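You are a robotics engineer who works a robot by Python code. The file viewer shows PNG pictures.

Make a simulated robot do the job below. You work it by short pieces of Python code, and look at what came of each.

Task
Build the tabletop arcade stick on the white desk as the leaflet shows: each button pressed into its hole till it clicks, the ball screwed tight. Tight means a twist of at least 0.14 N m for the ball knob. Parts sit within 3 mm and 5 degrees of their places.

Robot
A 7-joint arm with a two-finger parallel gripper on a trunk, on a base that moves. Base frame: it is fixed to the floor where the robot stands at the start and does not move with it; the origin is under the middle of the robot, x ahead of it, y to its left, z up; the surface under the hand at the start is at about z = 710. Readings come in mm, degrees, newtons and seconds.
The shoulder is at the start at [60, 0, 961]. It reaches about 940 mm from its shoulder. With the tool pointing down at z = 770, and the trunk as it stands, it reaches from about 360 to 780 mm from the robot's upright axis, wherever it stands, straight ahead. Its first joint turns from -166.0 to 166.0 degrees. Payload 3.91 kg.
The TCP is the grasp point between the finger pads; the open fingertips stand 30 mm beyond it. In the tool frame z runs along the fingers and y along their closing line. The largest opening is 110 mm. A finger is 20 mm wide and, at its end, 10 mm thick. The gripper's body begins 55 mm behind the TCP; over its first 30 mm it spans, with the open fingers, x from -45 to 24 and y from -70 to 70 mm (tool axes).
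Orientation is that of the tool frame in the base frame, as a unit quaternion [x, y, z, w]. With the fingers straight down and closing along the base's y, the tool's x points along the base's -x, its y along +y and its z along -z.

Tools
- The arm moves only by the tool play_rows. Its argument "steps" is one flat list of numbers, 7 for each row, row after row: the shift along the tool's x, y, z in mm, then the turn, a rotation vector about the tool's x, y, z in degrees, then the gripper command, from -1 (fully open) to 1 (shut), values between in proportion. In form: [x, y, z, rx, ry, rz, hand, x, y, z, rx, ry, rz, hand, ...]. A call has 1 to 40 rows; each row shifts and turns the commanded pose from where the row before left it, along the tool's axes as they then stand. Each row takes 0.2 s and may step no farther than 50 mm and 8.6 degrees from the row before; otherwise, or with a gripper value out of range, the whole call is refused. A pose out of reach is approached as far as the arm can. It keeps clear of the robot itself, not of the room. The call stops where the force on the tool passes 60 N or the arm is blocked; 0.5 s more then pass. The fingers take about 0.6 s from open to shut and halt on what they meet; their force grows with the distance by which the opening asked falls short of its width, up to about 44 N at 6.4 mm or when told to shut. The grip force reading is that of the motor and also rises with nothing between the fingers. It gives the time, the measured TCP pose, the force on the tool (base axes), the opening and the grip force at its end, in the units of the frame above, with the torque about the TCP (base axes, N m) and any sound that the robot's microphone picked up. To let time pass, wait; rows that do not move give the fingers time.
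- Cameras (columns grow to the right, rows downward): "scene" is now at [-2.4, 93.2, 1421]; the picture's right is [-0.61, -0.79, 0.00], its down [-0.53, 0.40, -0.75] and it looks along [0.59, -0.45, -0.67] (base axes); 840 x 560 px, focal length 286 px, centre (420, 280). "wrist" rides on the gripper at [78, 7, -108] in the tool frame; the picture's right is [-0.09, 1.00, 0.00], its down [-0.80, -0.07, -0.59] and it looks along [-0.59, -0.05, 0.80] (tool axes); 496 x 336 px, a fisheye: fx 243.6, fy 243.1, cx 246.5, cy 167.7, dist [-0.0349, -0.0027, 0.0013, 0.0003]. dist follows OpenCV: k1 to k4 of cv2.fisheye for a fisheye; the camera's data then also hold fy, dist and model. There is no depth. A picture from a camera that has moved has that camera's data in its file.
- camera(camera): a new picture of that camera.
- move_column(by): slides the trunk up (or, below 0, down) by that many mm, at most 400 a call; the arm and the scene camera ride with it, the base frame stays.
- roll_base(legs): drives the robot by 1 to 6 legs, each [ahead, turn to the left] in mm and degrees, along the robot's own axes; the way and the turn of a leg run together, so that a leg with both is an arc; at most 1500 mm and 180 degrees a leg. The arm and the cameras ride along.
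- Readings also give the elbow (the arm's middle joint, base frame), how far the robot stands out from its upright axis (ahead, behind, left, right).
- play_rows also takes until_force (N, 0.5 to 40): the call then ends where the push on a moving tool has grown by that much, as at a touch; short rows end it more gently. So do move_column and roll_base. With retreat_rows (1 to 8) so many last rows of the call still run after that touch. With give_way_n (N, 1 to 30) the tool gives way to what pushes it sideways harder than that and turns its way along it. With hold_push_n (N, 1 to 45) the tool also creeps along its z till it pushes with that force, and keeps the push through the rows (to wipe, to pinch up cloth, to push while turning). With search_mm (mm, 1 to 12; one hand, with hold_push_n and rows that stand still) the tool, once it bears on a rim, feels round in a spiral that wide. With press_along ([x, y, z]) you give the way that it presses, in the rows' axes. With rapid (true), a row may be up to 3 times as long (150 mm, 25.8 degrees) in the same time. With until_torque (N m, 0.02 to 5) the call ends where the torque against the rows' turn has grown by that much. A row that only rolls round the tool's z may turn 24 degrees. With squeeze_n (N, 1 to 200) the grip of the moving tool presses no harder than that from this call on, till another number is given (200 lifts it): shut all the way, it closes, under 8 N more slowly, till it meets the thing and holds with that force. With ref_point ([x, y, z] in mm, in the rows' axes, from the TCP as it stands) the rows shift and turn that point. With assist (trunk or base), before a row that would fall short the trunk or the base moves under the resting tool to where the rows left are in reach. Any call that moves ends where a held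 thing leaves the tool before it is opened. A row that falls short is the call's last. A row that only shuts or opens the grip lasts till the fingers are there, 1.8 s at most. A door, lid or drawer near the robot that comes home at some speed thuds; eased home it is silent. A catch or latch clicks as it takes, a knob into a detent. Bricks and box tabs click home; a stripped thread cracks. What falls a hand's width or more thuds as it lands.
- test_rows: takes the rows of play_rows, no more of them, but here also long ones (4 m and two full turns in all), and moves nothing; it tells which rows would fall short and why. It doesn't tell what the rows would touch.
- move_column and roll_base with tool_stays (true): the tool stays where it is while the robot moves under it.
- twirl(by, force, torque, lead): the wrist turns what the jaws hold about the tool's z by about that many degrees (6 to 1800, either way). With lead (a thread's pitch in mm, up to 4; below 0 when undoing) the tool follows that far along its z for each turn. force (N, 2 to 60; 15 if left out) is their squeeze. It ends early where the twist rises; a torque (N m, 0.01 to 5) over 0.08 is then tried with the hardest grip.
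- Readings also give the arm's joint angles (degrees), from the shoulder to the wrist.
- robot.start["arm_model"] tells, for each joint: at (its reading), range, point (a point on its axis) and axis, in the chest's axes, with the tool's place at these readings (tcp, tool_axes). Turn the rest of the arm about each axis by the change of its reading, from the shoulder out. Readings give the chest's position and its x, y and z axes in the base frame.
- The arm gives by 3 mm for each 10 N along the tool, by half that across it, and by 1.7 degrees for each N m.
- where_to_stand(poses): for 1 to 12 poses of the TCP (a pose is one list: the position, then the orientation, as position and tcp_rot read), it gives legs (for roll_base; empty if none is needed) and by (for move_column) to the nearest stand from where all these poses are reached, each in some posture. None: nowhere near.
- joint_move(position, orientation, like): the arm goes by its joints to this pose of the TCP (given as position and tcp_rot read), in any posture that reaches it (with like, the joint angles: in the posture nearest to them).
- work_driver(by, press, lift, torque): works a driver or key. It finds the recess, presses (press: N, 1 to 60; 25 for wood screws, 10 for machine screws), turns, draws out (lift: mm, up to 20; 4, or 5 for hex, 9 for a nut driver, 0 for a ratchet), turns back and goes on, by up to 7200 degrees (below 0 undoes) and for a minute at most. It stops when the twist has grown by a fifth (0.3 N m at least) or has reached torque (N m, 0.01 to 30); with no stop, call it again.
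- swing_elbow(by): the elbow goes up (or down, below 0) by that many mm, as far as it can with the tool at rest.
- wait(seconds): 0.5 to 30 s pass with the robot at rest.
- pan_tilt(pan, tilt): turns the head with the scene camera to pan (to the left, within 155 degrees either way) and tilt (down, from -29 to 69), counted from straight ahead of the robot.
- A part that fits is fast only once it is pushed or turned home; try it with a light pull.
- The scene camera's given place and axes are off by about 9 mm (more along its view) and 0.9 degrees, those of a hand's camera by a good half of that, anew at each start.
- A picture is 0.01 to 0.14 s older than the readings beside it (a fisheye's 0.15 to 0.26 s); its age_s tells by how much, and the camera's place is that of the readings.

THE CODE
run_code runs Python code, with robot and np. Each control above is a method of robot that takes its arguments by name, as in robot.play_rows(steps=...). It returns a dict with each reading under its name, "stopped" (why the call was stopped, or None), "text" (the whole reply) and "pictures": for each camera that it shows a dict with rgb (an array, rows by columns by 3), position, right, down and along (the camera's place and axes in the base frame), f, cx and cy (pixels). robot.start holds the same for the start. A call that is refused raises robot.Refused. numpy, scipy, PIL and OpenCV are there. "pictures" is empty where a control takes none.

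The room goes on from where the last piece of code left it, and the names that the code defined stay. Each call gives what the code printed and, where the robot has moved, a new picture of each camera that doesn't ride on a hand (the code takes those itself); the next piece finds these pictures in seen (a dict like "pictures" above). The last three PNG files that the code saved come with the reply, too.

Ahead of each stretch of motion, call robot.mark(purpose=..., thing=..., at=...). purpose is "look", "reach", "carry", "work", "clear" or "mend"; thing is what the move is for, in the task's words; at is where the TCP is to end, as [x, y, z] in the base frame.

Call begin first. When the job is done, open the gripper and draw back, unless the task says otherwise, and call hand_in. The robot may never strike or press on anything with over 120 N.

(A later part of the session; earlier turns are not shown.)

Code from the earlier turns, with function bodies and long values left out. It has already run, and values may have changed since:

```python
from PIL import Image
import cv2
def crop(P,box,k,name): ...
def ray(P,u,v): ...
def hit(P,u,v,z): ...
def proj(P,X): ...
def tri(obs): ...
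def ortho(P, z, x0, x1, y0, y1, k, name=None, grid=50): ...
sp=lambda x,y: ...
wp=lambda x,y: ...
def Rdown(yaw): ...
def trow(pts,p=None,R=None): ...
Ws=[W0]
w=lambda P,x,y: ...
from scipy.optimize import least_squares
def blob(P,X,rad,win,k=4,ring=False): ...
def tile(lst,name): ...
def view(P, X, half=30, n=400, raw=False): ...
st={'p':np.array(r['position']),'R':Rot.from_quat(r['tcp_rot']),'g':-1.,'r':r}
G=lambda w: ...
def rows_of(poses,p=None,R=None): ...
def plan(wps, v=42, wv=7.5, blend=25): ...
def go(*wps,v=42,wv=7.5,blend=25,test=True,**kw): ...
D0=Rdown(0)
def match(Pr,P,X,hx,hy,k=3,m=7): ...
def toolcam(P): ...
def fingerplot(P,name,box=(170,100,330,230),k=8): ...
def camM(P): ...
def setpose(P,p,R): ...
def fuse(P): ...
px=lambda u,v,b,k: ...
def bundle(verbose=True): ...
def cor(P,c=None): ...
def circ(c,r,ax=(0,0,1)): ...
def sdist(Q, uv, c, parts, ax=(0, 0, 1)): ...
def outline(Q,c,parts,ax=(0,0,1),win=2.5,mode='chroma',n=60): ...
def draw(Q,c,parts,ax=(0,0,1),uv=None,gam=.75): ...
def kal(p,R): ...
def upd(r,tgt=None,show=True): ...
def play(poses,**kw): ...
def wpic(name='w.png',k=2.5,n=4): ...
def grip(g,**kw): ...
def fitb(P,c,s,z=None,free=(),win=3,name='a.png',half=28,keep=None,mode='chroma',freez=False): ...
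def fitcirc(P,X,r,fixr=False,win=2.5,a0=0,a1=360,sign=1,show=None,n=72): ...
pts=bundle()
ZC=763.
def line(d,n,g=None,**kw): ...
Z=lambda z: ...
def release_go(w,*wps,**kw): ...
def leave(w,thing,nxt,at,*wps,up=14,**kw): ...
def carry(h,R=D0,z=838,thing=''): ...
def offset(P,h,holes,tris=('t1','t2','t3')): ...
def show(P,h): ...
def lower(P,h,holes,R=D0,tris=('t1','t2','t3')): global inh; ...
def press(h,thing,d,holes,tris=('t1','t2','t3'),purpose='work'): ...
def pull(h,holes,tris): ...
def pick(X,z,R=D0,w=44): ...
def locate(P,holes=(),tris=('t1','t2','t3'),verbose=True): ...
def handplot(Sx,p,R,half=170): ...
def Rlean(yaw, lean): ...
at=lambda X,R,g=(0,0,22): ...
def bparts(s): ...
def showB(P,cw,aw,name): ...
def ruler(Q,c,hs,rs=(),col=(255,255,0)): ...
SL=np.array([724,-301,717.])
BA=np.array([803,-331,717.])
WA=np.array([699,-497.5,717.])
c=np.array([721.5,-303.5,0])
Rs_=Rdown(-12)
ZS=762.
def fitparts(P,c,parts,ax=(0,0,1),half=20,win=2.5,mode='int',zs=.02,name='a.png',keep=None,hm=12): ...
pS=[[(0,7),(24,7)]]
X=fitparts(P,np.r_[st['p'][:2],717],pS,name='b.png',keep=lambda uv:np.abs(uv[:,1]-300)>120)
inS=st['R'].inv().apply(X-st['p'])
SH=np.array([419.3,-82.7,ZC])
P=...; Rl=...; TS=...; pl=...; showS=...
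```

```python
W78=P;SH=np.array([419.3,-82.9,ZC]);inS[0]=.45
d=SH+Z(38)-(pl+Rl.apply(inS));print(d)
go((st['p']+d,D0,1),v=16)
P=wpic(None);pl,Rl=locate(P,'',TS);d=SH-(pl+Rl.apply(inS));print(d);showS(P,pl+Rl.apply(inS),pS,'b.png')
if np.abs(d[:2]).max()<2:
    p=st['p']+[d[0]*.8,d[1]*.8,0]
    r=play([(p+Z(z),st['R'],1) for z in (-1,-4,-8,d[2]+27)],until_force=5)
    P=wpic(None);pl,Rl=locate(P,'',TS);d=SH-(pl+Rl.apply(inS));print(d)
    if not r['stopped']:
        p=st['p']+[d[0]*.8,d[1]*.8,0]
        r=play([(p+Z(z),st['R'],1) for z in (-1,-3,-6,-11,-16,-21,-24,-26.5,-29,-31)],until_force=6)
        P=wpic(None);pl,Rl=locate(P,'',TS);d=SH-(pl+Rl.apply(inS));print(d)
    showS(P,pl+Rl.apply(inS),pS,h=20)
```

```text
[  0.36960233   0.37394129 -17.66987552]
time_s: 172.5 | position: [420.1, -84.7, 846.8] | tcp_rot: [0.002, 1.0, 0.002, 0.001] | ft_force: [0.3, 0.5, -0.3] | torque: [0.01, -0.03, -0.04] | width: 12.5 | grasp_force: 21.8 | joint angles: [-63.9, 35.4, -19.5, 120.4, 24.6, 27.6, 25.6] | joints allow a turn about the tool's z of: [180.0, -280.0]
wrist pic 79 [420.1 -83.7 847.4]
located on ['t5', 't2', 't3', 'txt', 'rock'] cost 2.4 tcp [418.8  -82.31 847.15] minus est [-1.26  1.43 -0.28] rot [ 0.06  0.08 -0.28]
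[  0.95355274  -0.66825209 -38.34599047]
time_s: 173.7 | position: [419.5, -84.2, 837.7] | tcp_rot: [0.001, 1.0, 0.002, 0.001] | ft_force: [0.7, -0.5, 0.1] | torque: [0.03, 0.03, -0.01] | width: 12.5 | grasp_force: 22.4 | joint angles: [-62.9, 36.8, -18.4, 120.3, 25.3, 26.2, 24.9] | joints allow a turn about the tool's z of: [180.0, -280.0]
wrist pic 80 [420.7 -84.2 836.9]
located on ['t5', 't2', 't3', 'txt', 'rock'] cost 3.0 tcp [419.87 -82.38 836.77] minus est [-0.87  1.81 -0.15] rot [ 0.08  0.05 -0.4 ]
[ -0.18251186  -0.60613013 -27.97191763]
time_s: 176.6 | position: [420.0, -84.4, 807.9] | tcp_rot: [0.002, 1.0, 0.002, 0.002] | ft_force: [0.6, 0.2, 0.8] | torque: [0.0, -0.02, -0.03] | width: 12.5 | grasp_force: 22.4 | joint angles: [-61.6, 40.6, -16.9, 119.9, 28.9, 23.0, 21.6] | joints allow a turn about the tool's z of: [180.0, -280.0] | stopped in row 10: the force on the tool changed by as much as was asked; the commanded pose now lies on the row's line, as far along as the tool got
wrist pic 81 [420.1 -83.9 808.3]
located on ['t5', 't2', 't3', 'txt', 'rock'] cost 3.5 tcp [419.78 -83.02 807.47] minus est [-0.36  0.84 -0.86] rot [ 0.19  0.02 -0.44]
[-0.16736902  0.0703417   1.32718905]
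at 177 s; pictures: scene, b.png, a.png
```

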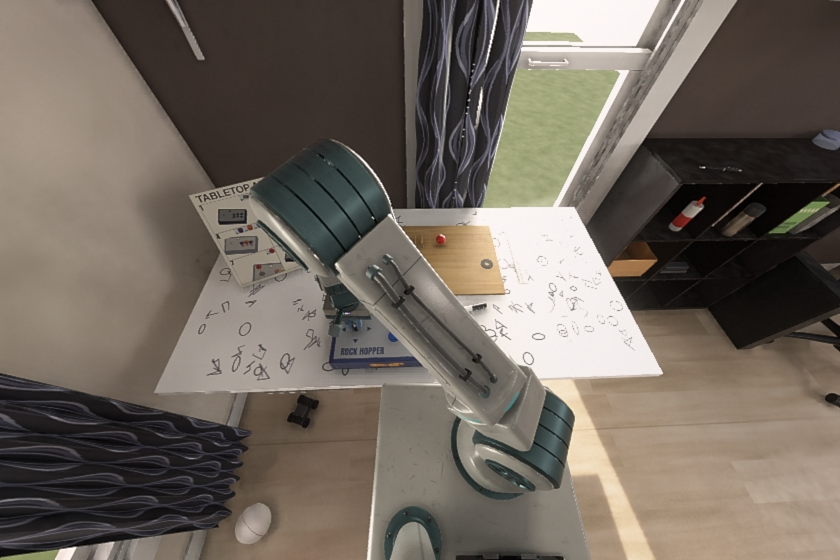

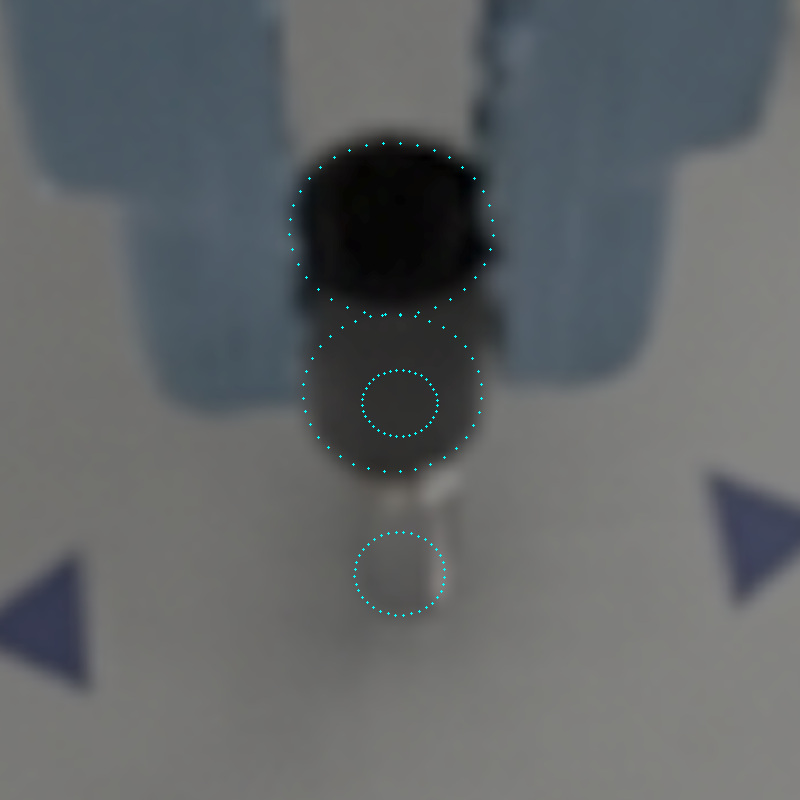

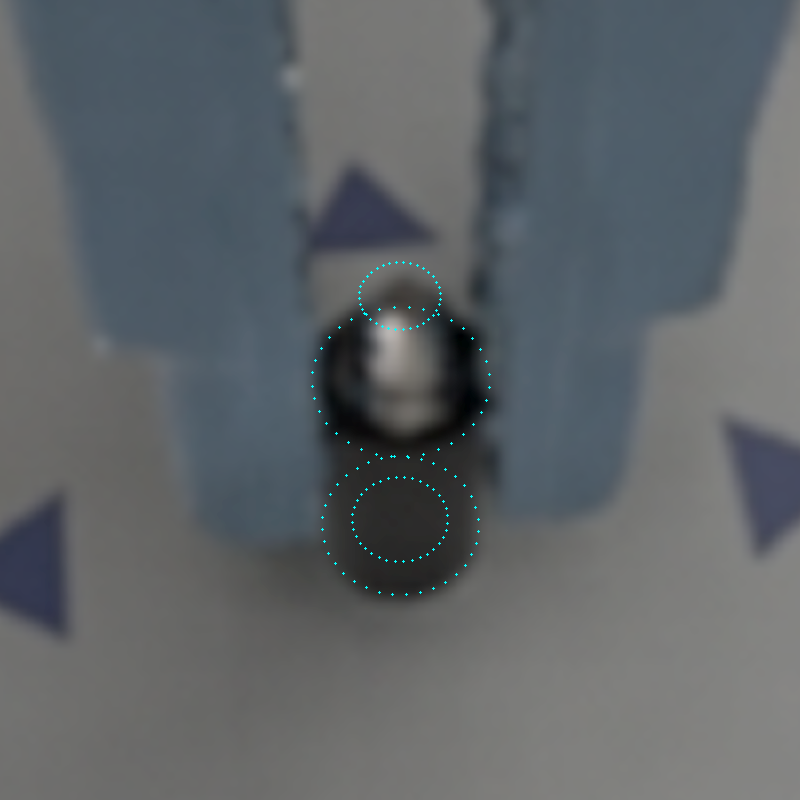

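```python
W81=P;SH=np.array([419.4,-82.95,ZC])
c=np.array([698,-498.5,0]);Rw=Rdown(-5)
leave(24,'shaft sleeve','dust washer',c+Z(749.5),([446,-122,846],D0,G(34)),(c+[-18,27,790],Rw,G(54)),(c+Z(768),Rw,G(54)),blend=12,up=28)
P=wpic();ZW=717.5
X,rr,e=fitcirc(P,c+Z(ZW+1),21,win=4);print(X,rr,e,fitcirc(P,X,8,sign=-1))
Image.fromarray(draw(view(P,X,30,700),X-Z(1),[[(0,21),(2,21)],[(0,8),(2,8)]])).save('a.png')
```

```text
time_s: 177.1 | position: [420.0, -84.2, 807.8] | tcp_rot: [0.002, 1.0, 0.002, 0.002] | ft_force: [0.2, 0.4, -0.8] | mean force: [0.02, 0.13, 0.24] | torque: [-0.03, 0.0, -0.02] | width: 23.7 | grasp_force: 0.1 | joint angles: [-61.6, 40.6, -16.9, 119.9, 28.9, 23.0, 21.6] | joints allow a turn about the tool's z of: [180.0, -280.0]
time_s: 180.8 | position: [700.4, -499.5, 770.1] | tcp_rot: [0.042, 0.999, 0.0, -0.002] | ft_force: [-0.4, 0.4, 0.5] | torque: [0.02, 0.03, -0.02] | width: 52.6 | grasp_force: 0.0 | joint angles: [-1.1, 58.5, -16.1, 85.6, 22.1, 39.2, -20.5] | joints allow a turn about the tool's z of: [220.0, -210.0]
wrist pic 82 [ 700.3 -499.   769.9]
[ 699.41487443 -498.8190741   718.5       ] 22.465773694528288 0.14125696063175752 (array([ 698.99498855, -498.66609715,  718.5       ]), np.float64(7.256003499419387), 0.10171112380888214)
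at 181 s; pictures: scene, w.png, a.png
```

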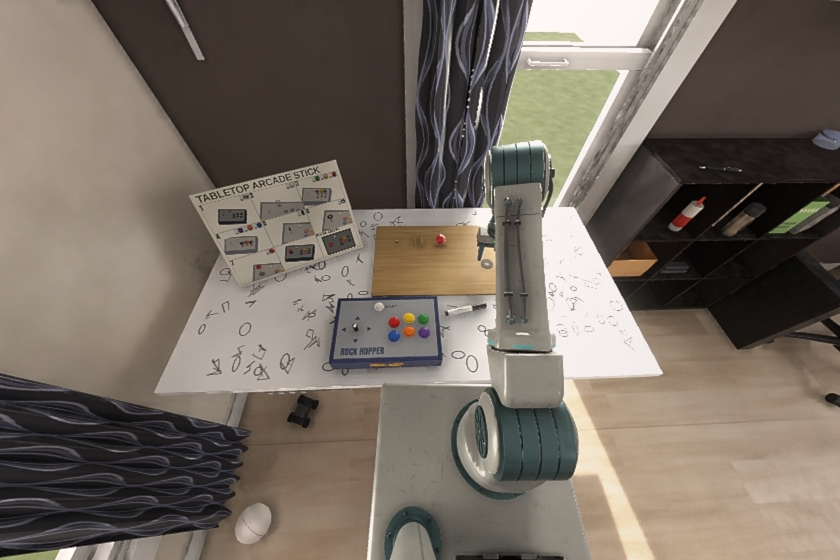

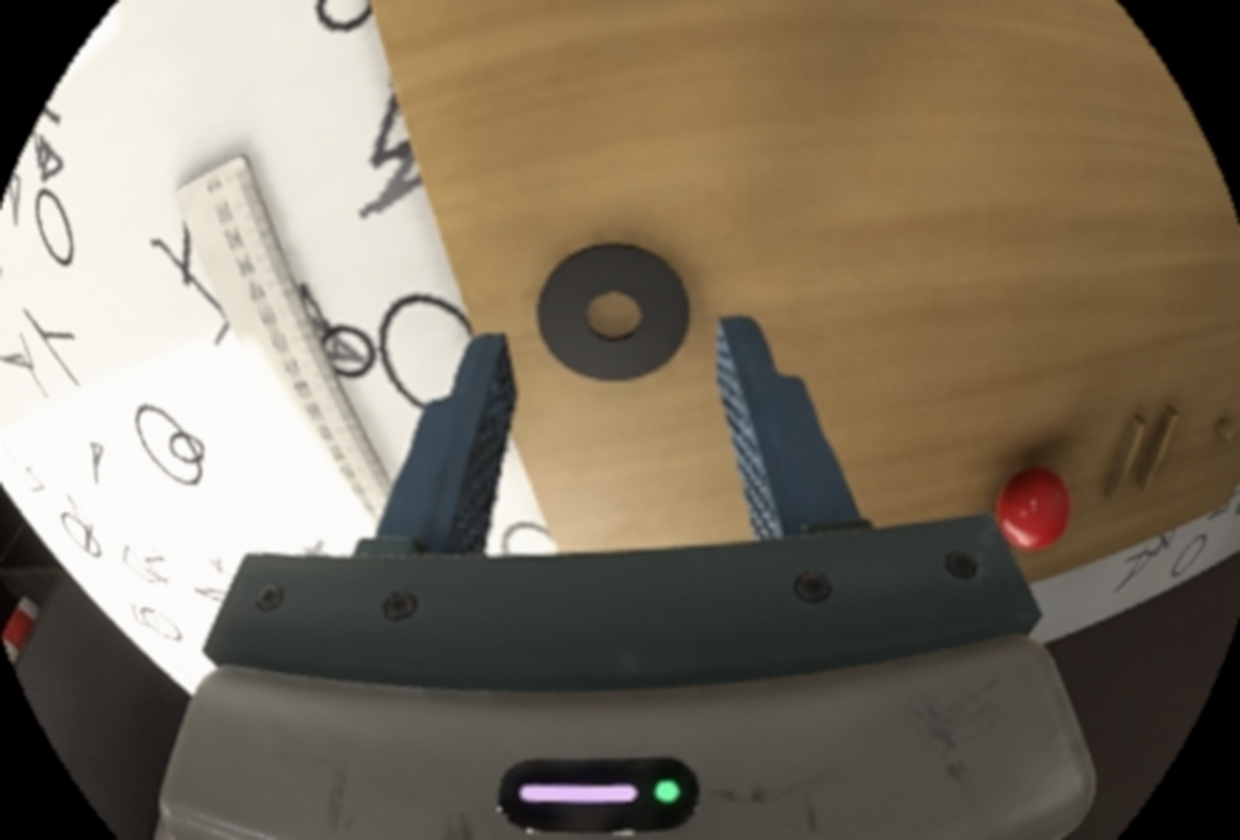

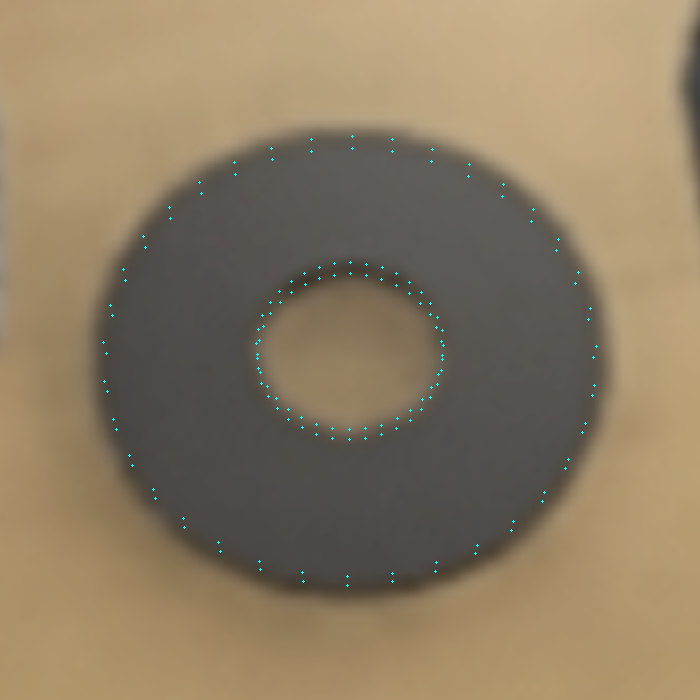

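```python
W82=P;Xw=X.copy()
t=np.array([699.0,-498.8,0])
r=play([(t+Z(z),Rw,st['g']) for z in (765,759,754,752,751,750,749,748,747,746)],until_force=2.5)
P=wpic(None);W83=P
def washer_tool(P,X):
    Y,rr,e=fitcirc(P,X,22.4,win=3);Y2,r2,e2=fitcirc(P,Y,7.3,sign=-1);T=P['R'].inv().apply(Y2-P['p']);print('washer',Y.round(2),round(rr,3),Y2.round(2),round(r2,2),'in tool',T.round(2));return Y2
washer_tool(P,Xw);crop(P,(170,90,330,210),6,'a.png')
```

```text
time_s: 183.3 | position: [699.1, -497.5, 749.3] | tcp_rot: [0.042, 0.999, 0.0, -0.002] | ft_force: [-0.3, -0.3, 0.2] | torque: [-0.05, 0.01, 0.02] | width: 52.6 | grasp_force: 0.0 | joint angles: [-0.7, 60.7, -15.3, 85.2, 22.4, 37.3, -20.6] | joints allow a turn about the tool's z of: [220.0, -210.0] | stopped in row 10: the force on the tool changed by as much as was asked; the commanded pose now lies on the row's line, as far along as the tool got
wrist pic 83 [ 699.5 -497.2  749.5]
washer [ 699.43 -497.78  718.5 ] 22.709 [ 699.03 -497.62  718.5 ] 7.21 in tool [ 0.33 -0.44 31.01]
at 183 s; pictures: scene, a.png
```

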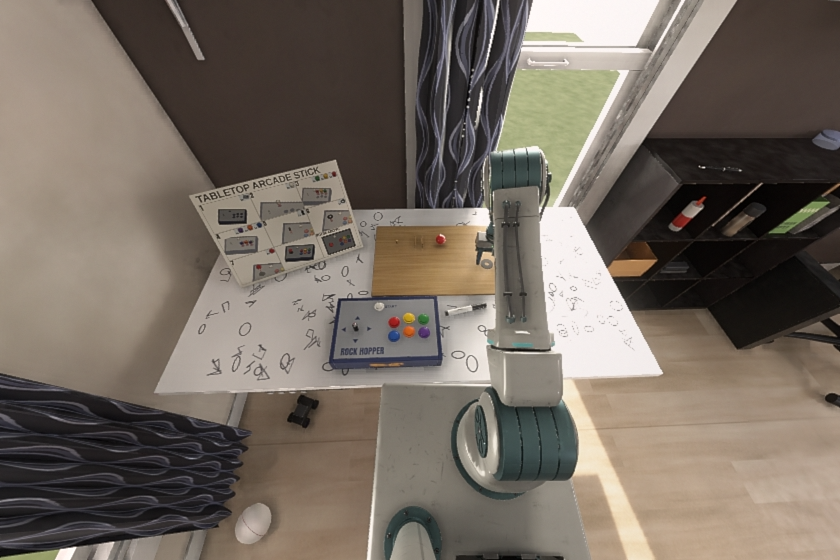

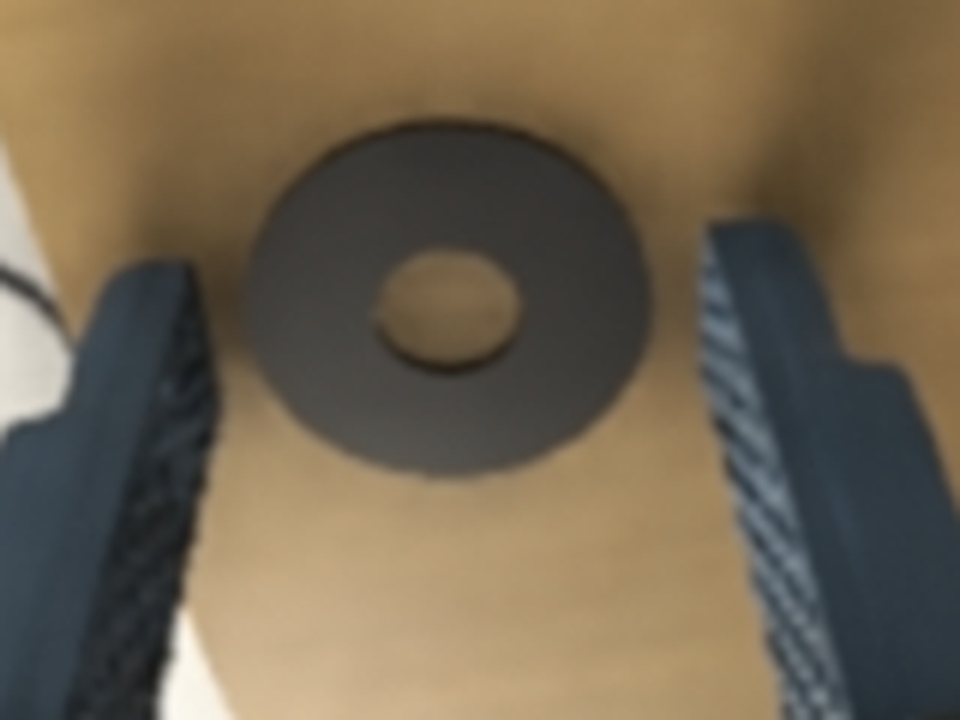

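```python
def imshift(Pa,Pb,box):
    a=Pa['rgb'][box[1]:box[3],box[0]:box[2]].astype(np.float32).mean(2);b=Pb['rgb'][box[1]:box[3],box[0]:box[2]].astype(np.float32).mean(2)
    return cv2.findTransformECC(a,b,np.eye(2,3,dtype=np.float32),cv2.MOTION_TRANSLATION)[1][:,2].round(2)
line([0,0,.4],1)
P=wpic(None);print(imshift(W83,P,(215,100,275,175)),imshift(W83,P,(50,50,130,130)),imshift(W83,P,(400,190,460,240)))
grip(1.,squeeze_n=7)
P=wpic(None);washer_tool(P,Xw);crop(P,(170,90,330,210),6,'a.png')
```

```text
time_s: 183.6 | position: [699.1, -497.5, 749.3] | tcp_rot: [0.042, 0.999, 0.0, -0.002] | ft_force: [0.0, 0.3, 0.4] | torque: [-0.03, -0.01, 0.01] | width: 52.6 | grasp_force: 0.0 | joint angles: [-0.7, 60.7, -15.3, 85.2, 22.4, 37.3, -20.6] | joints allow a turn about the tool's z of: [220.0, -210.0]
wrist pic 84 [ 699.5 -497.2  749.7]
[-0.06  0.12] [0.05 0.13] [-0.08  0.08]
time_s: 184.8 | position: [698.8, -498.0, 749.5] | tcp_rot: [0.043, 0.999, 0.001, 0.002] | ft_force: [-0.6, 0.8, 0.0] | mean force: [-0.03, -0.08, 0.36] | torque: [-0.01, -0.01, 0.0] | width: 40.4 | grasp_force: 8.5 | joint angles: [-0.6, 60.5, -15.2, 85.5, 22.5, 36.8, -20.7] | joints allow a turn about the tool's z of: [220.0, -210.0]
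wrist pic 85 [ 699.3 -497.6  749.6]
washer [ 699.84 -497.67  718.5 ] 22.787 [ 699.49 -497.51  718.5 ] 7.14 in tool [-0.2   0.08 31.11]
at 185 s; pictures: scene, a.png
```

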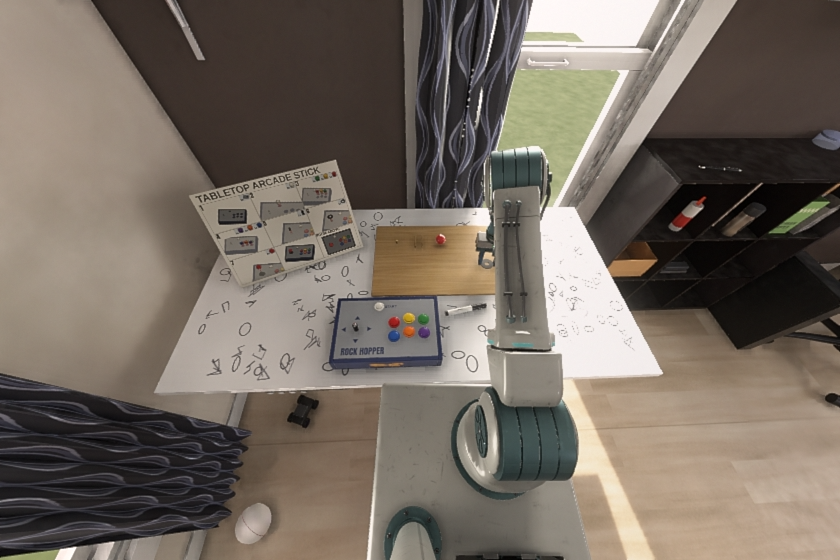

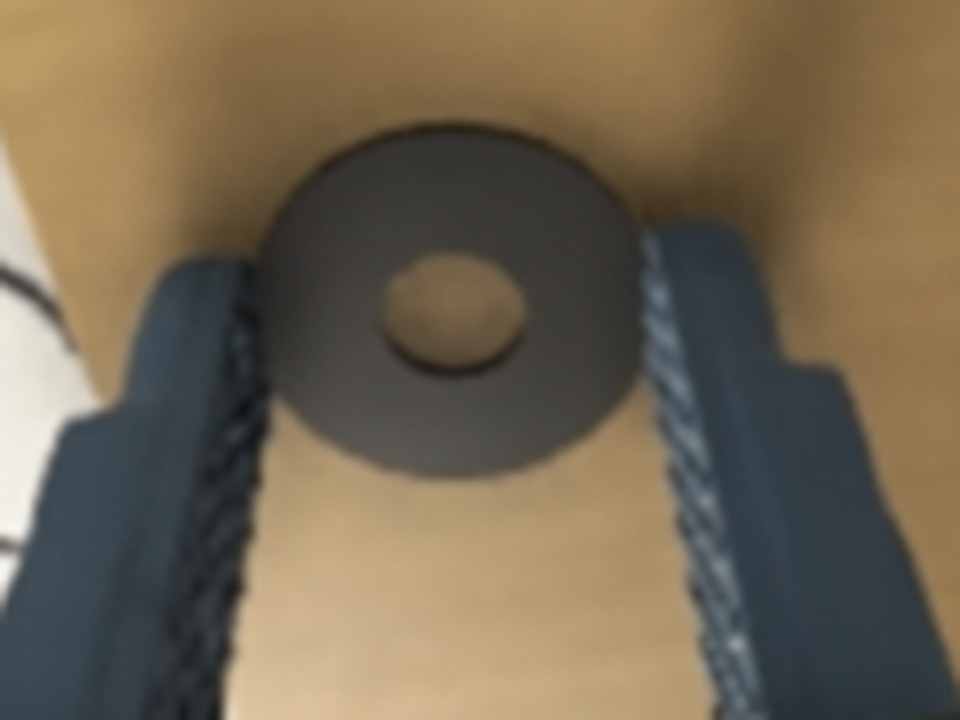

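```python
W85=P
robot.mark(purpose='carry',thing='dust washer',at=[419.5,-83.8,796.])
p=st['p'].copy()
r=go((p+[-2,3,16],None,1),v=14)
P=wpic(None);crop(P,(170,90,330,210),6,'b.png');sh=imshift(W85,P,(225,120,268,162));print(sh)
if not r['stopped'] and r['width']>38 and np.abs(sh).max()<1.5:
    t=np.r_[SH[:2]+[0.2,-1.],843]
    go(([632,-398,822],Rdown(-4),1),(t+[16,-24,8],D0,1),(t,D0,1),v=36,blend=16)
    P=wpic();pl,Rl=locate(P,'',TS);pW=[[(0,22),(2,22)],[(0,7.8),(2,7.8)]];inW=np.array([-.1,.05,31.])
    showS(P,pl+Rl.apply(inW),pW,half=36)
```

```text
time_s: 185.9 | position: [697.7, -494.8, 767.0] | tcp_rot: [0.043, 0.999, 0.001, 0.002] | ft_force: [0.4, -0.7, -0.1] | torque: [0.02, 0.04, -0.01] | width: 40.4 | grasp_force: 8.3 | joint angles: [-1.2, 58.3, -15.6, 86.8, 22.0, 37.7, -20.3] | joints allow a turn about the tool's z of: [220.0, -210.0]
wrist pic 86 [ 697.2 -494.5  766.1]
[-0.41  1.76]
at 186 s; pictures: scene, b.png
```

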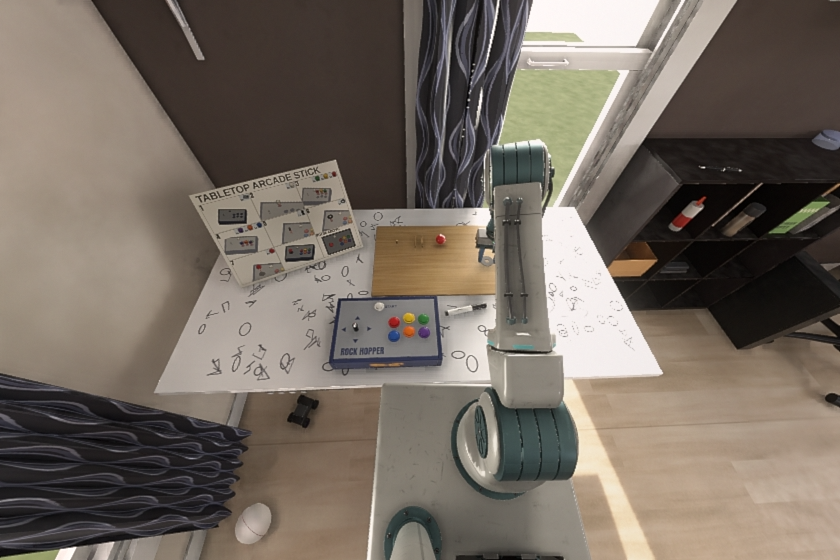

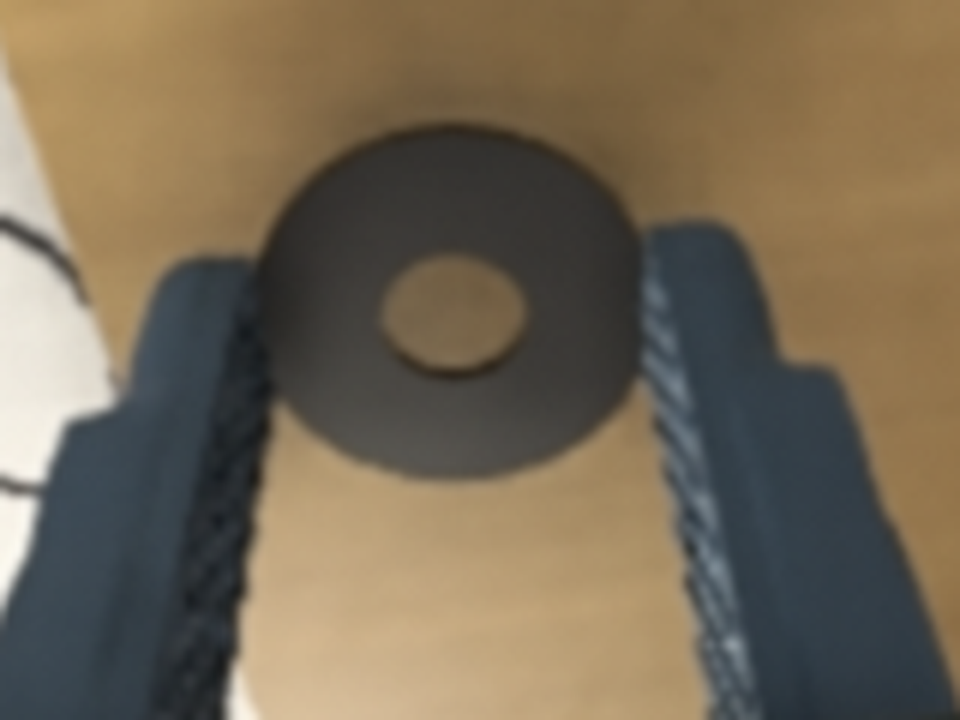

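```python
t=np.r_[SH[:2]+[0.6,-1.],836]
go(([640,-410,820],Rdown(-4),1),(t+[16,-24,10],D0,1),(t,D0,1),v=36,blend=16)
P=wpic();pl,Rl=locate(P,'',TS);pW=[[(0,22),(2,22)],[(0,7.8),(2,7.8)]];inW=np.array([.2,.05,31.])
showS(P,pl+Rl.apply(inW),pW,half=36);print(SH-pl-Rl.apply(inW))
```

```text
time_s: 189.7 | position: [422.1, -83.1, 832.5] | tcp_rot: [0.002, 1.0, -0.001, 0.001] | ft_force: [-0.1, -0.9, 0.9] | torque: [0.03, 0.02, 0.01] | width: 40.4 | grasp_force: 8.6 | joint angles: [-63.2, 37.8, -18.7, 119.6, 25.8, 26.4, 24.8] | joints allow a turn about the tool's z of: [180.0, -280.0]
wrist pic 87 [421.6 -82.5 833.1]
located on ['t5', 't3', 'txt', 'rock'] cost 3.2 tcp [421.06 -81.32 830.81] minus est [-0.56  1.23 -2.29] rot [ 0.14  0.11 -0.43]
[ -1.44630084  -1.53900086 -36.81102518]
at 190 s; pictures: scene, w.png, a.png
```

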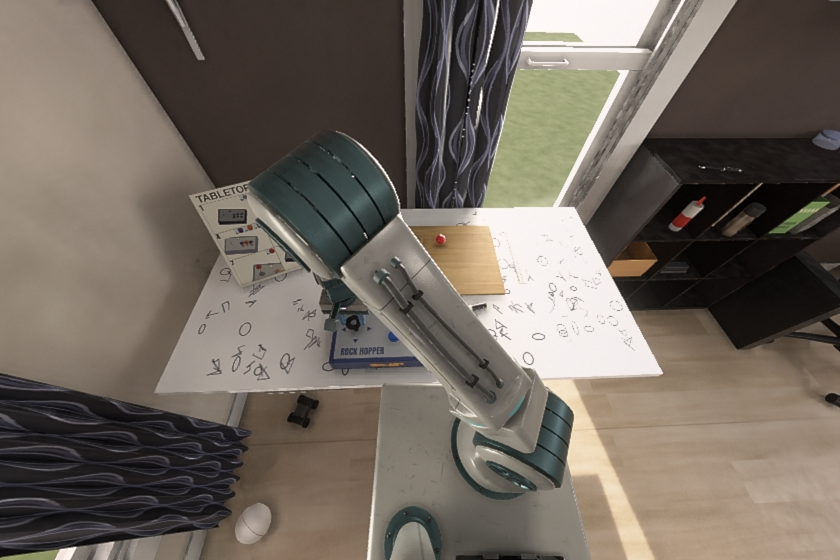

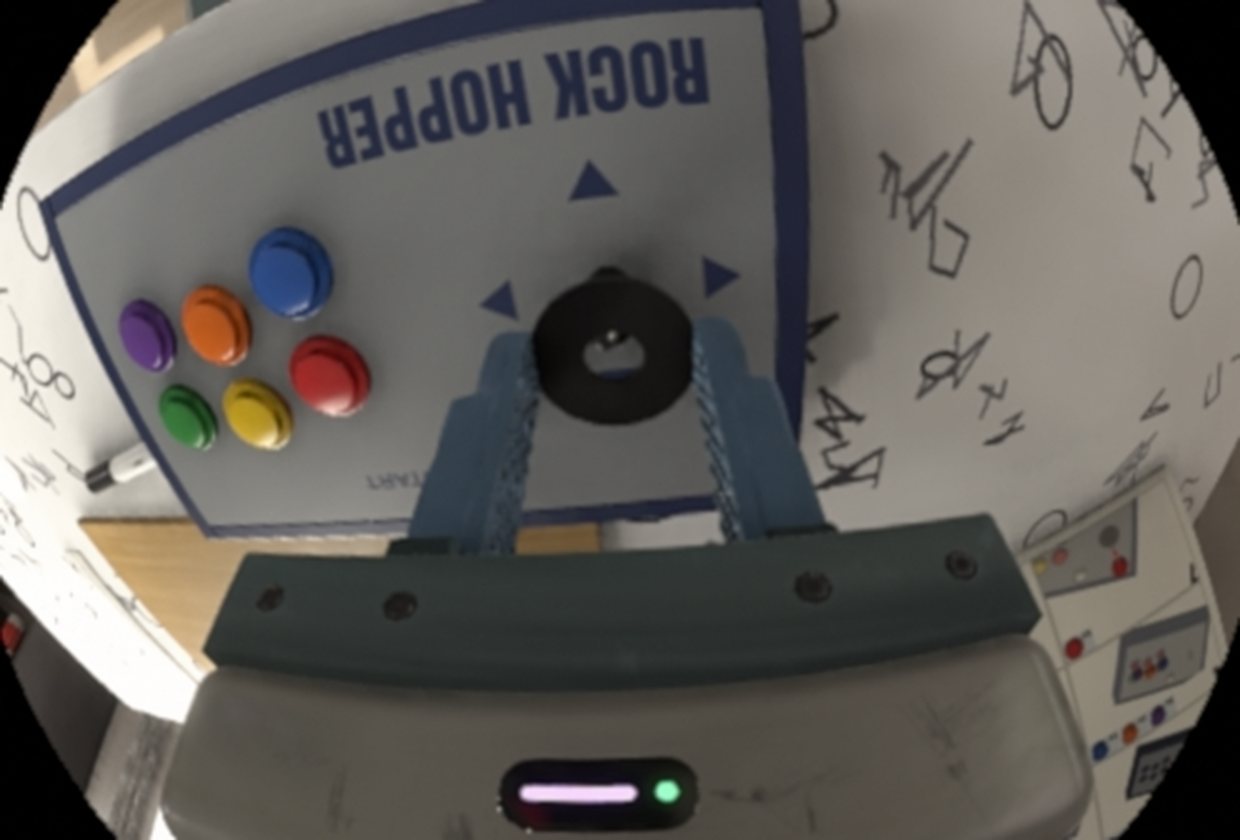

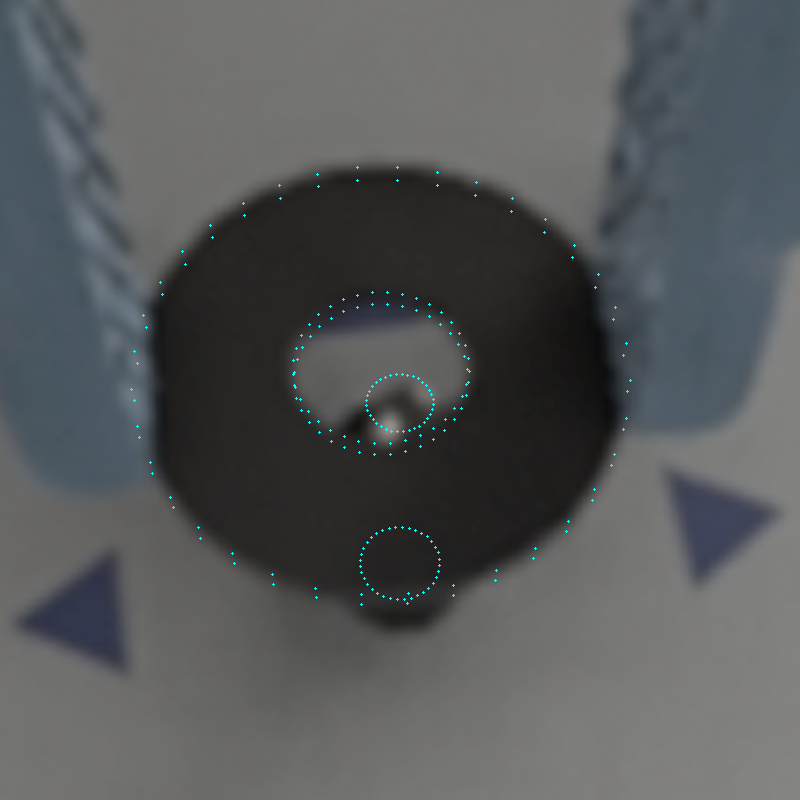

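```python
W87=P
d=SH+Z(27.5)-(pl+Rl.apply(inW))
go((st['p']+d,st['R'],1),v=8)
P=wpic(None);pl,Rl=locate(P,'',TS);d=SH-(pl+Rl.apply(inW));print(d);showS(P,pl+Rl.apply(inW),pW,half=28,h=25)
```

```text
time_s: 190.7 | position: [418.8, -83.8, 822.0] | tcp_rot: [0.002, 1.0, -0.001, 0.001] | ft_force: [0.3, 0.0, 0.8] | torque: [0.02, -0.01, 0.02] | width: 40.4 | grasp_force: 7.3 | joint angles: [-62.4, 38.9, -17.7, 119.9, 26.4, 24.9, 24.2] | joints allow a turn about the tool's z of: [180.0, -280.0]
wrist pic 88 [419.6 -83.7 823.2]
located on ['t5', 't3', 'txt', 'rock'] cost 3.7 tcp [419.16 -82.51 821.72] minus est [-0.45  1.18 -1.5 ] rot [ 0.13  0.1  -0.41]
[  0.42585307  -0.36376475 -27.72119446]
at 191 s; pictures: scene, a.png
```

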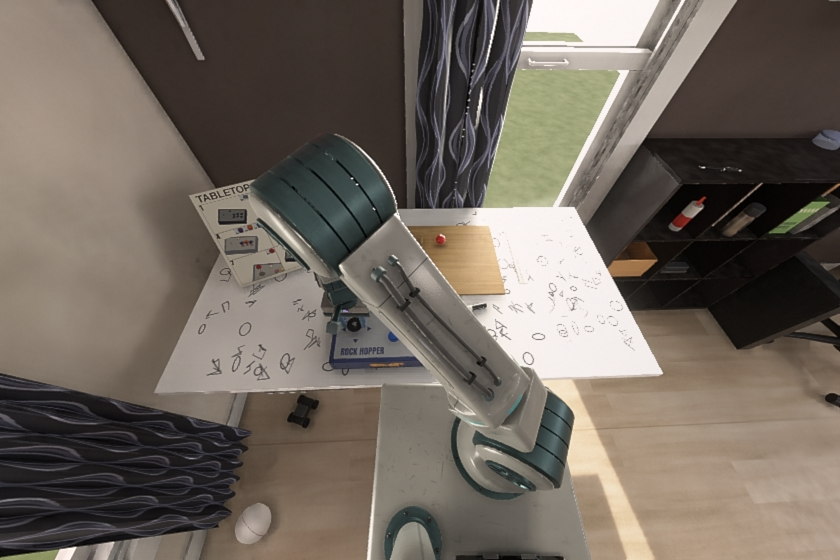

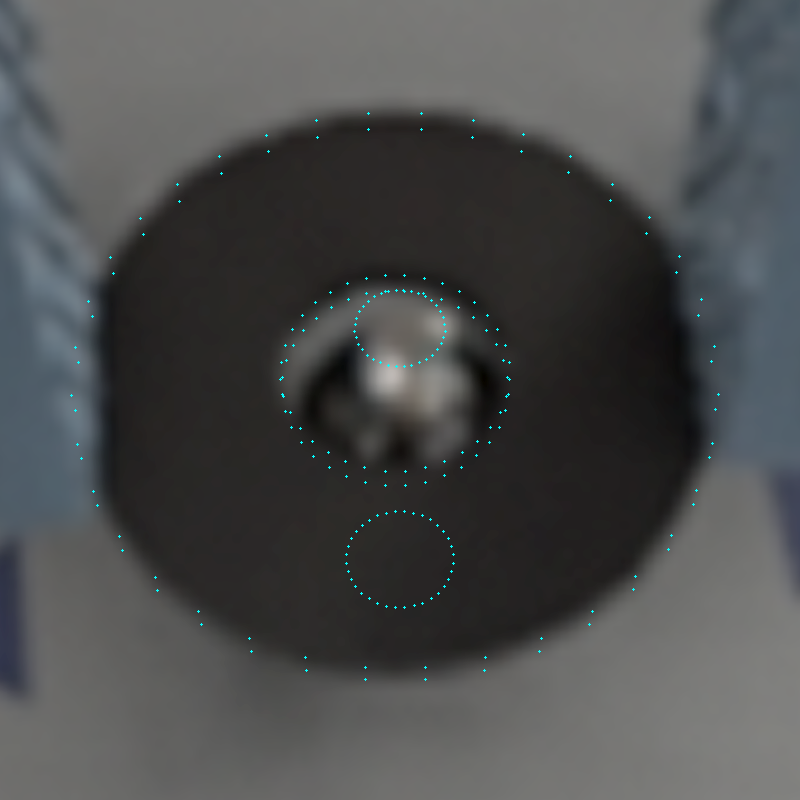

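```python
p=st['p']+[.2,-.45,0]
r=play([(p+Z(z),st['R'],1) for z in (-1.2,-2.6,-4,-5.5,-7.5,-10)],until_force=2.5)
P=wpic(None);pl,Rl=locate(P,'',TS);d=SH-(pl+Rl.apply(inW));print(d);showS(P,pl+Rl.apply(inW),pW,'b.png',half=28,h=18)
if not r['stopped']:
    p=st['p']+[d[0]*.6,d[1]*.6,0]
    r=play([(p+Z(z),st['R'],1) for z in np.array([.25,.55,.85,1])*(d[2]+1.8)],until_force=4)
    P=wpic(None);pl,Rl=locate(P,'',TS);d=SH-(pl+Rl.apply(inW));print(d);showS(P,pl+Rl.apply(inW),pW,half=28,h=10)
```

```text
time_s: 192.2 | position: [420.0, -84.4, 813.2] | tcp_rot: [0.002, 1.0, -0.001, 0.001] | ft_force: [-1.1, 0.1, -0.1] | torque: [0.0, -0.03, 0.02] | width: 40.4 | grasp_force: 8.2 | joint angles: [-61.7, 40.0, -16.8, 119.8, 26.9, 23.8, 23.7] | joints allow a turn about the tool's z of: [180.0, -280.0]
wrist pic 89 [419.6 -83.7 813.4]
located on ['t5', 't3', 'txt', 'rock'] cost 3.8 tcp [419.02 -82.62 813.64] minus est [-0.57  1.11  0.24] rot [ 0.05 -0.01 -0.38]
[  0.51863226  -0.29438433 -19.63923046]
time_s: 193.4 | position: [420.4, -85.8, 795.5] | tcp_rot: [0.002, 1.0, -0.001, 0.001] | ft_force: [-0.2, 0.7, 0.0] | torque: [-0.01, -0.01, -0.01] | width: 40.4 | grasp_force: 8.7 | joint angles: [-60.2, 42.3, -15.0, 119.4, 27.9, 21.5, 22.7] | joints allow a turn about the tool's z of: [180.0, -280.0]
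wrist pic 90 [420.1 -84.2 795.6]
located on ['t5', 't1', 'txt', 'rock'] cost 2.2 tcp [419.48 -83.03 795.58] minus est [-0.57  1.21 -0.01] rot [ 0.11  0.   -0.36]
[ 0.05800639  0.15313992 -1.57746468]
at 193 s; pictures: scene, b.png, a.png
```

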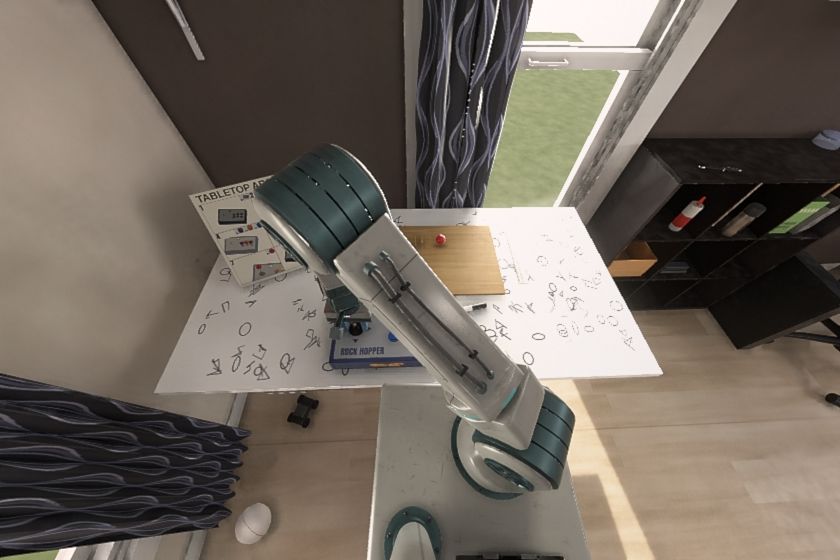

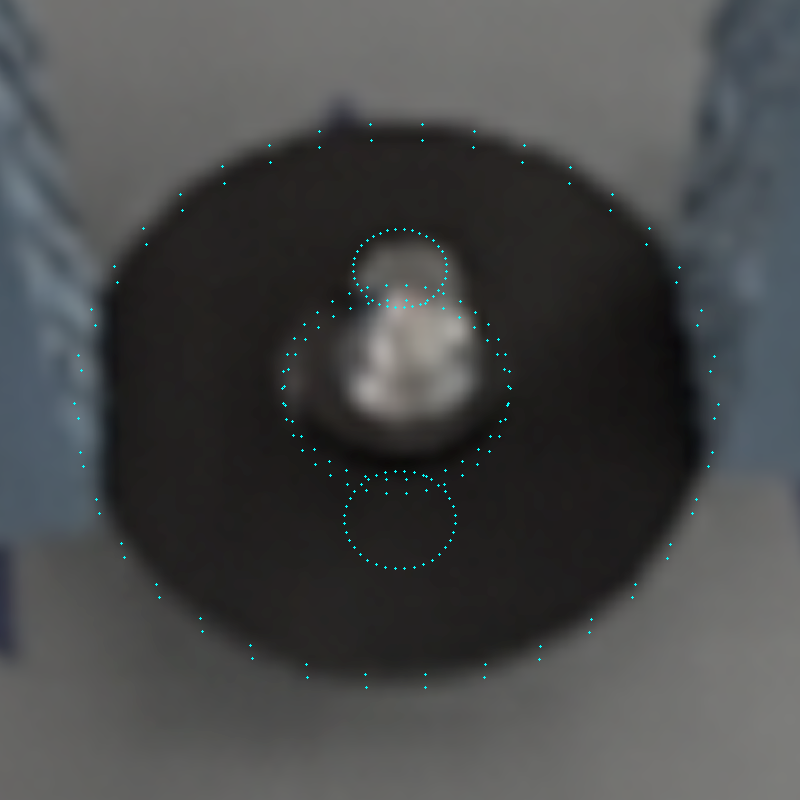

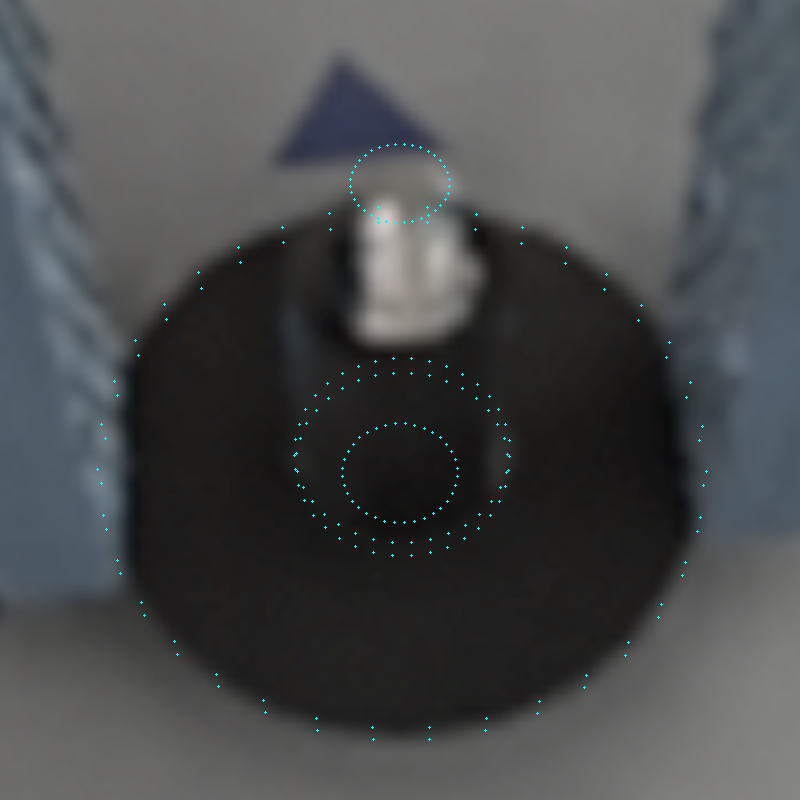

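```python
W90=P;SH=np.array([419.4,-83.3,ZC])
pB=[[(16.5+17.5*np.sin(a),17.5*np.cos(a)) for a in np.radians(np.r_[-70:90:8,89.9])]]
for i in (7,16,82): Xb=fitparts(Ws[i],[799,-337,717.5],pB,half=26,win=3.5,mode='chroma',name=None,hm=16.5)
c=np.array([799,-337,0])
leave(50,'dust washer','ball knob',c+Z(758),([452,-105,846],D0,G(50)),(c+[-28,19,808],D0,G(48)),(c+Z(793),D0,G(48)),blend=12,up=41)
P=wpic();X=fitparts(P,c+Z(717.5),pB,half=26,win=3.5,mode='chroma',hm=16.5)
```

```text
fit [ 798.37 -337.4   717.5 ] dr -0.5 31.1 60
fit [ 798.54 -335.89  717.5 ] dr -0.42 22.5 60
fit [ 799.32 -338.    717.5 ] dr -0.34 41.6 60
time_s: 194.0 | position: [420.4, -86.2, 795.2] | tcp_rot: [0.001, 1.0, -0.001, 0.001] | ft_force: [-0.2, 0.2, 0.2] | mean force: [-0.01, -0.03, -0.05] | torque: [0.02, 0.01, -0.01] | width: 50.3 | grasp_force: 0.1 | joint angles: [-60.1, 42.4, -15.0, 119.5, 27.9, 21.5, 22.6] | joints allow a turn about the tool's z of: [180.0, -280.0]
time_s: 197.4 | position: [799.1, -337.0, 792.8] | tcp_rot: [0.002, 1.0, -0.002, -0.001] | ft_force: [-0.3, 0.3, 0.7] | torque: [0.04, 0.01, 0.01] | width: 47.3 | grasp_force: 0.2 | joint angles: [-13.8, 68.8, -17.7, 57.1, 19.7, 56.9, -4.0] | joints allow a turn about the tool's z of: [190.0, -190.0]
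wrist pic 91 [ 799.4 -337.   793.4]
fit [ 800.22 -337.95  717.5 ] dr -0.73 27.5 60
at 197 s; pictures: scene, w.png, a.png
```

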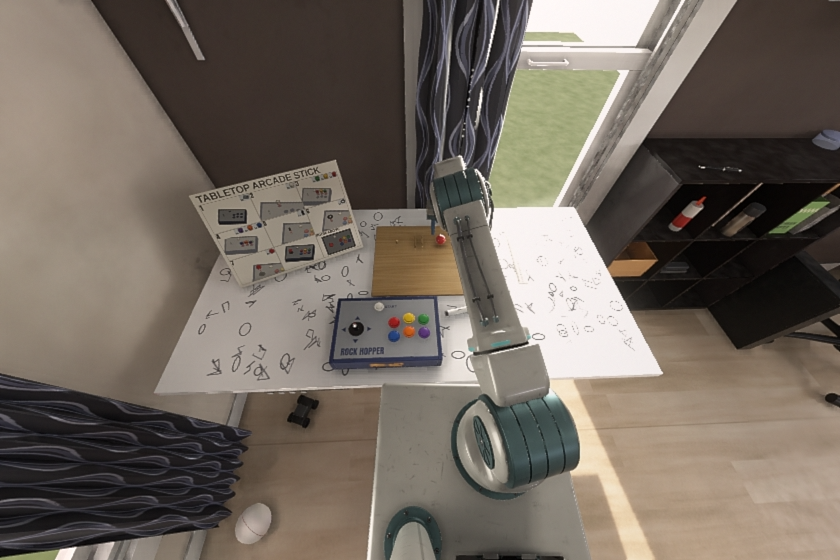

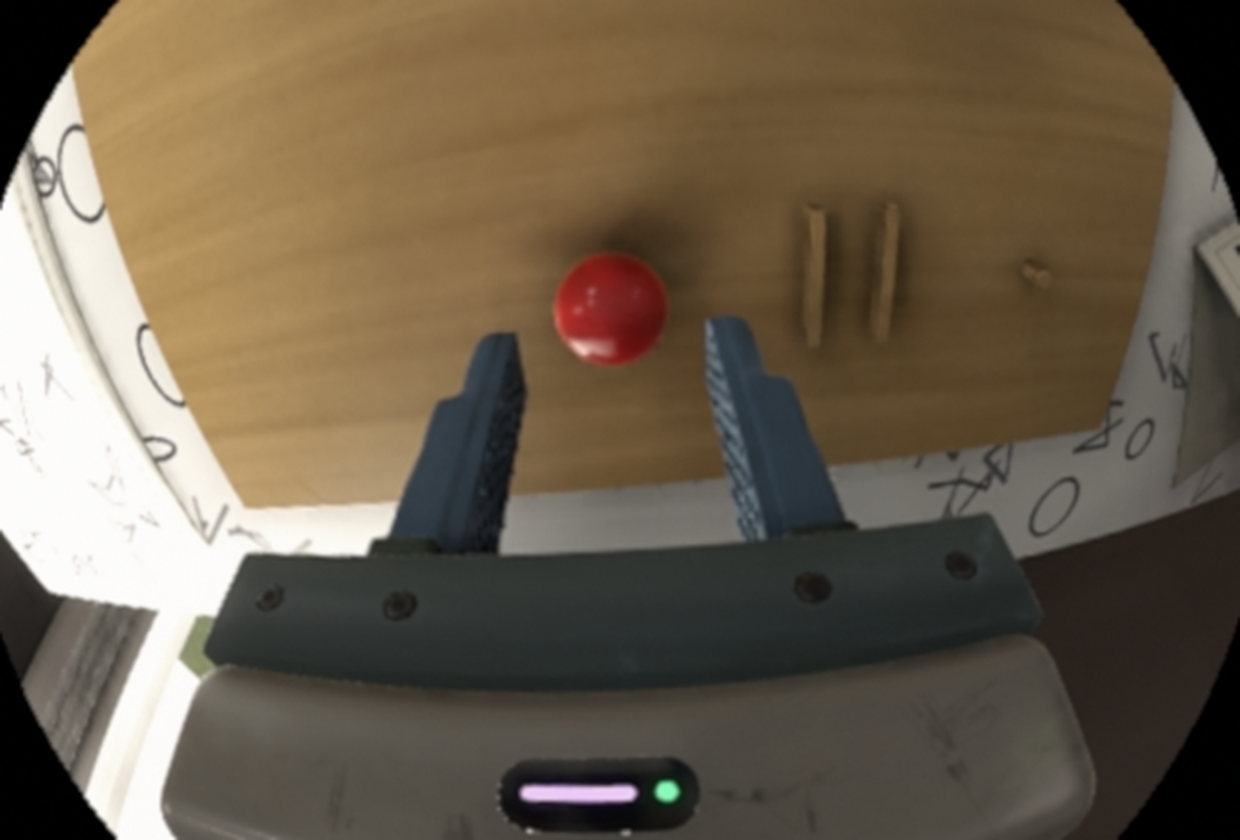

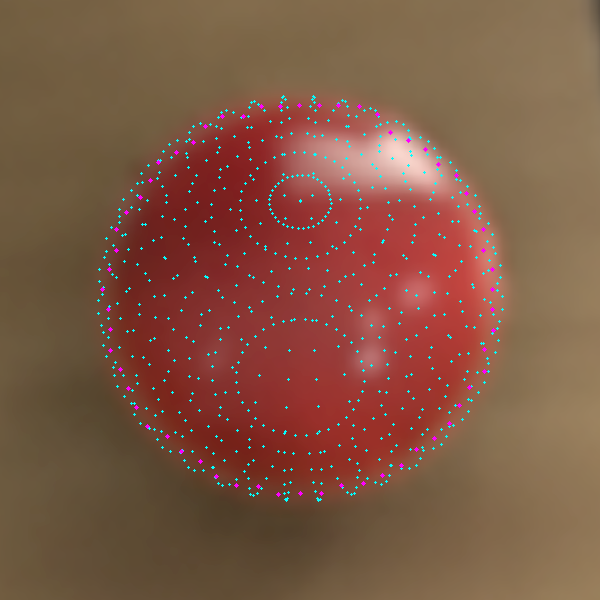

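```python
W91=P
go(([X[0]-.3,X[1],757.5],D0,G(43)),v=20)
P=wpic(None);X=fitparts(P,X,pB,half=26,win=2.5,mode='chroma',hm=16.5,name=None);print(st['R'].inv().apply(X+Z(16.5)-st['p']))
X2=fitparts(P,X,pB,half=26,win=2,mode='int',hm=16.5,name=None);crop(P,(170,90,330,210),6,'a.png')
```

```text
time_s: 198.5 | position: [799.1, -338.3, 759.5] | tcp_rot: [0.002, 1.0, -0.002, -0.001] | ft_force: [0.0, -0.3, 0.1] | torque: [-0.02, 0.0, 0.02] | width: 44.3 | grasp_force: 0.0 | joint angles: [-13.2, 72.6, -17.0, 55.4, 19.9, 54.7, -4.0] | joints allow a turn about the tool's z of: [190.0, -190.0]
wrist pic 92 [ 799.8 -338.5  758.3]
fit [ 797.3  -337.15  717.5 ] dr -0.81 26.1 60
[ 2.44661716  1.34315216 24.34353321]
fit [ 796.68 -336.86  717.5 ] dr -0.62 61.5 60
at 199 s; pictures: scene, a.png
```

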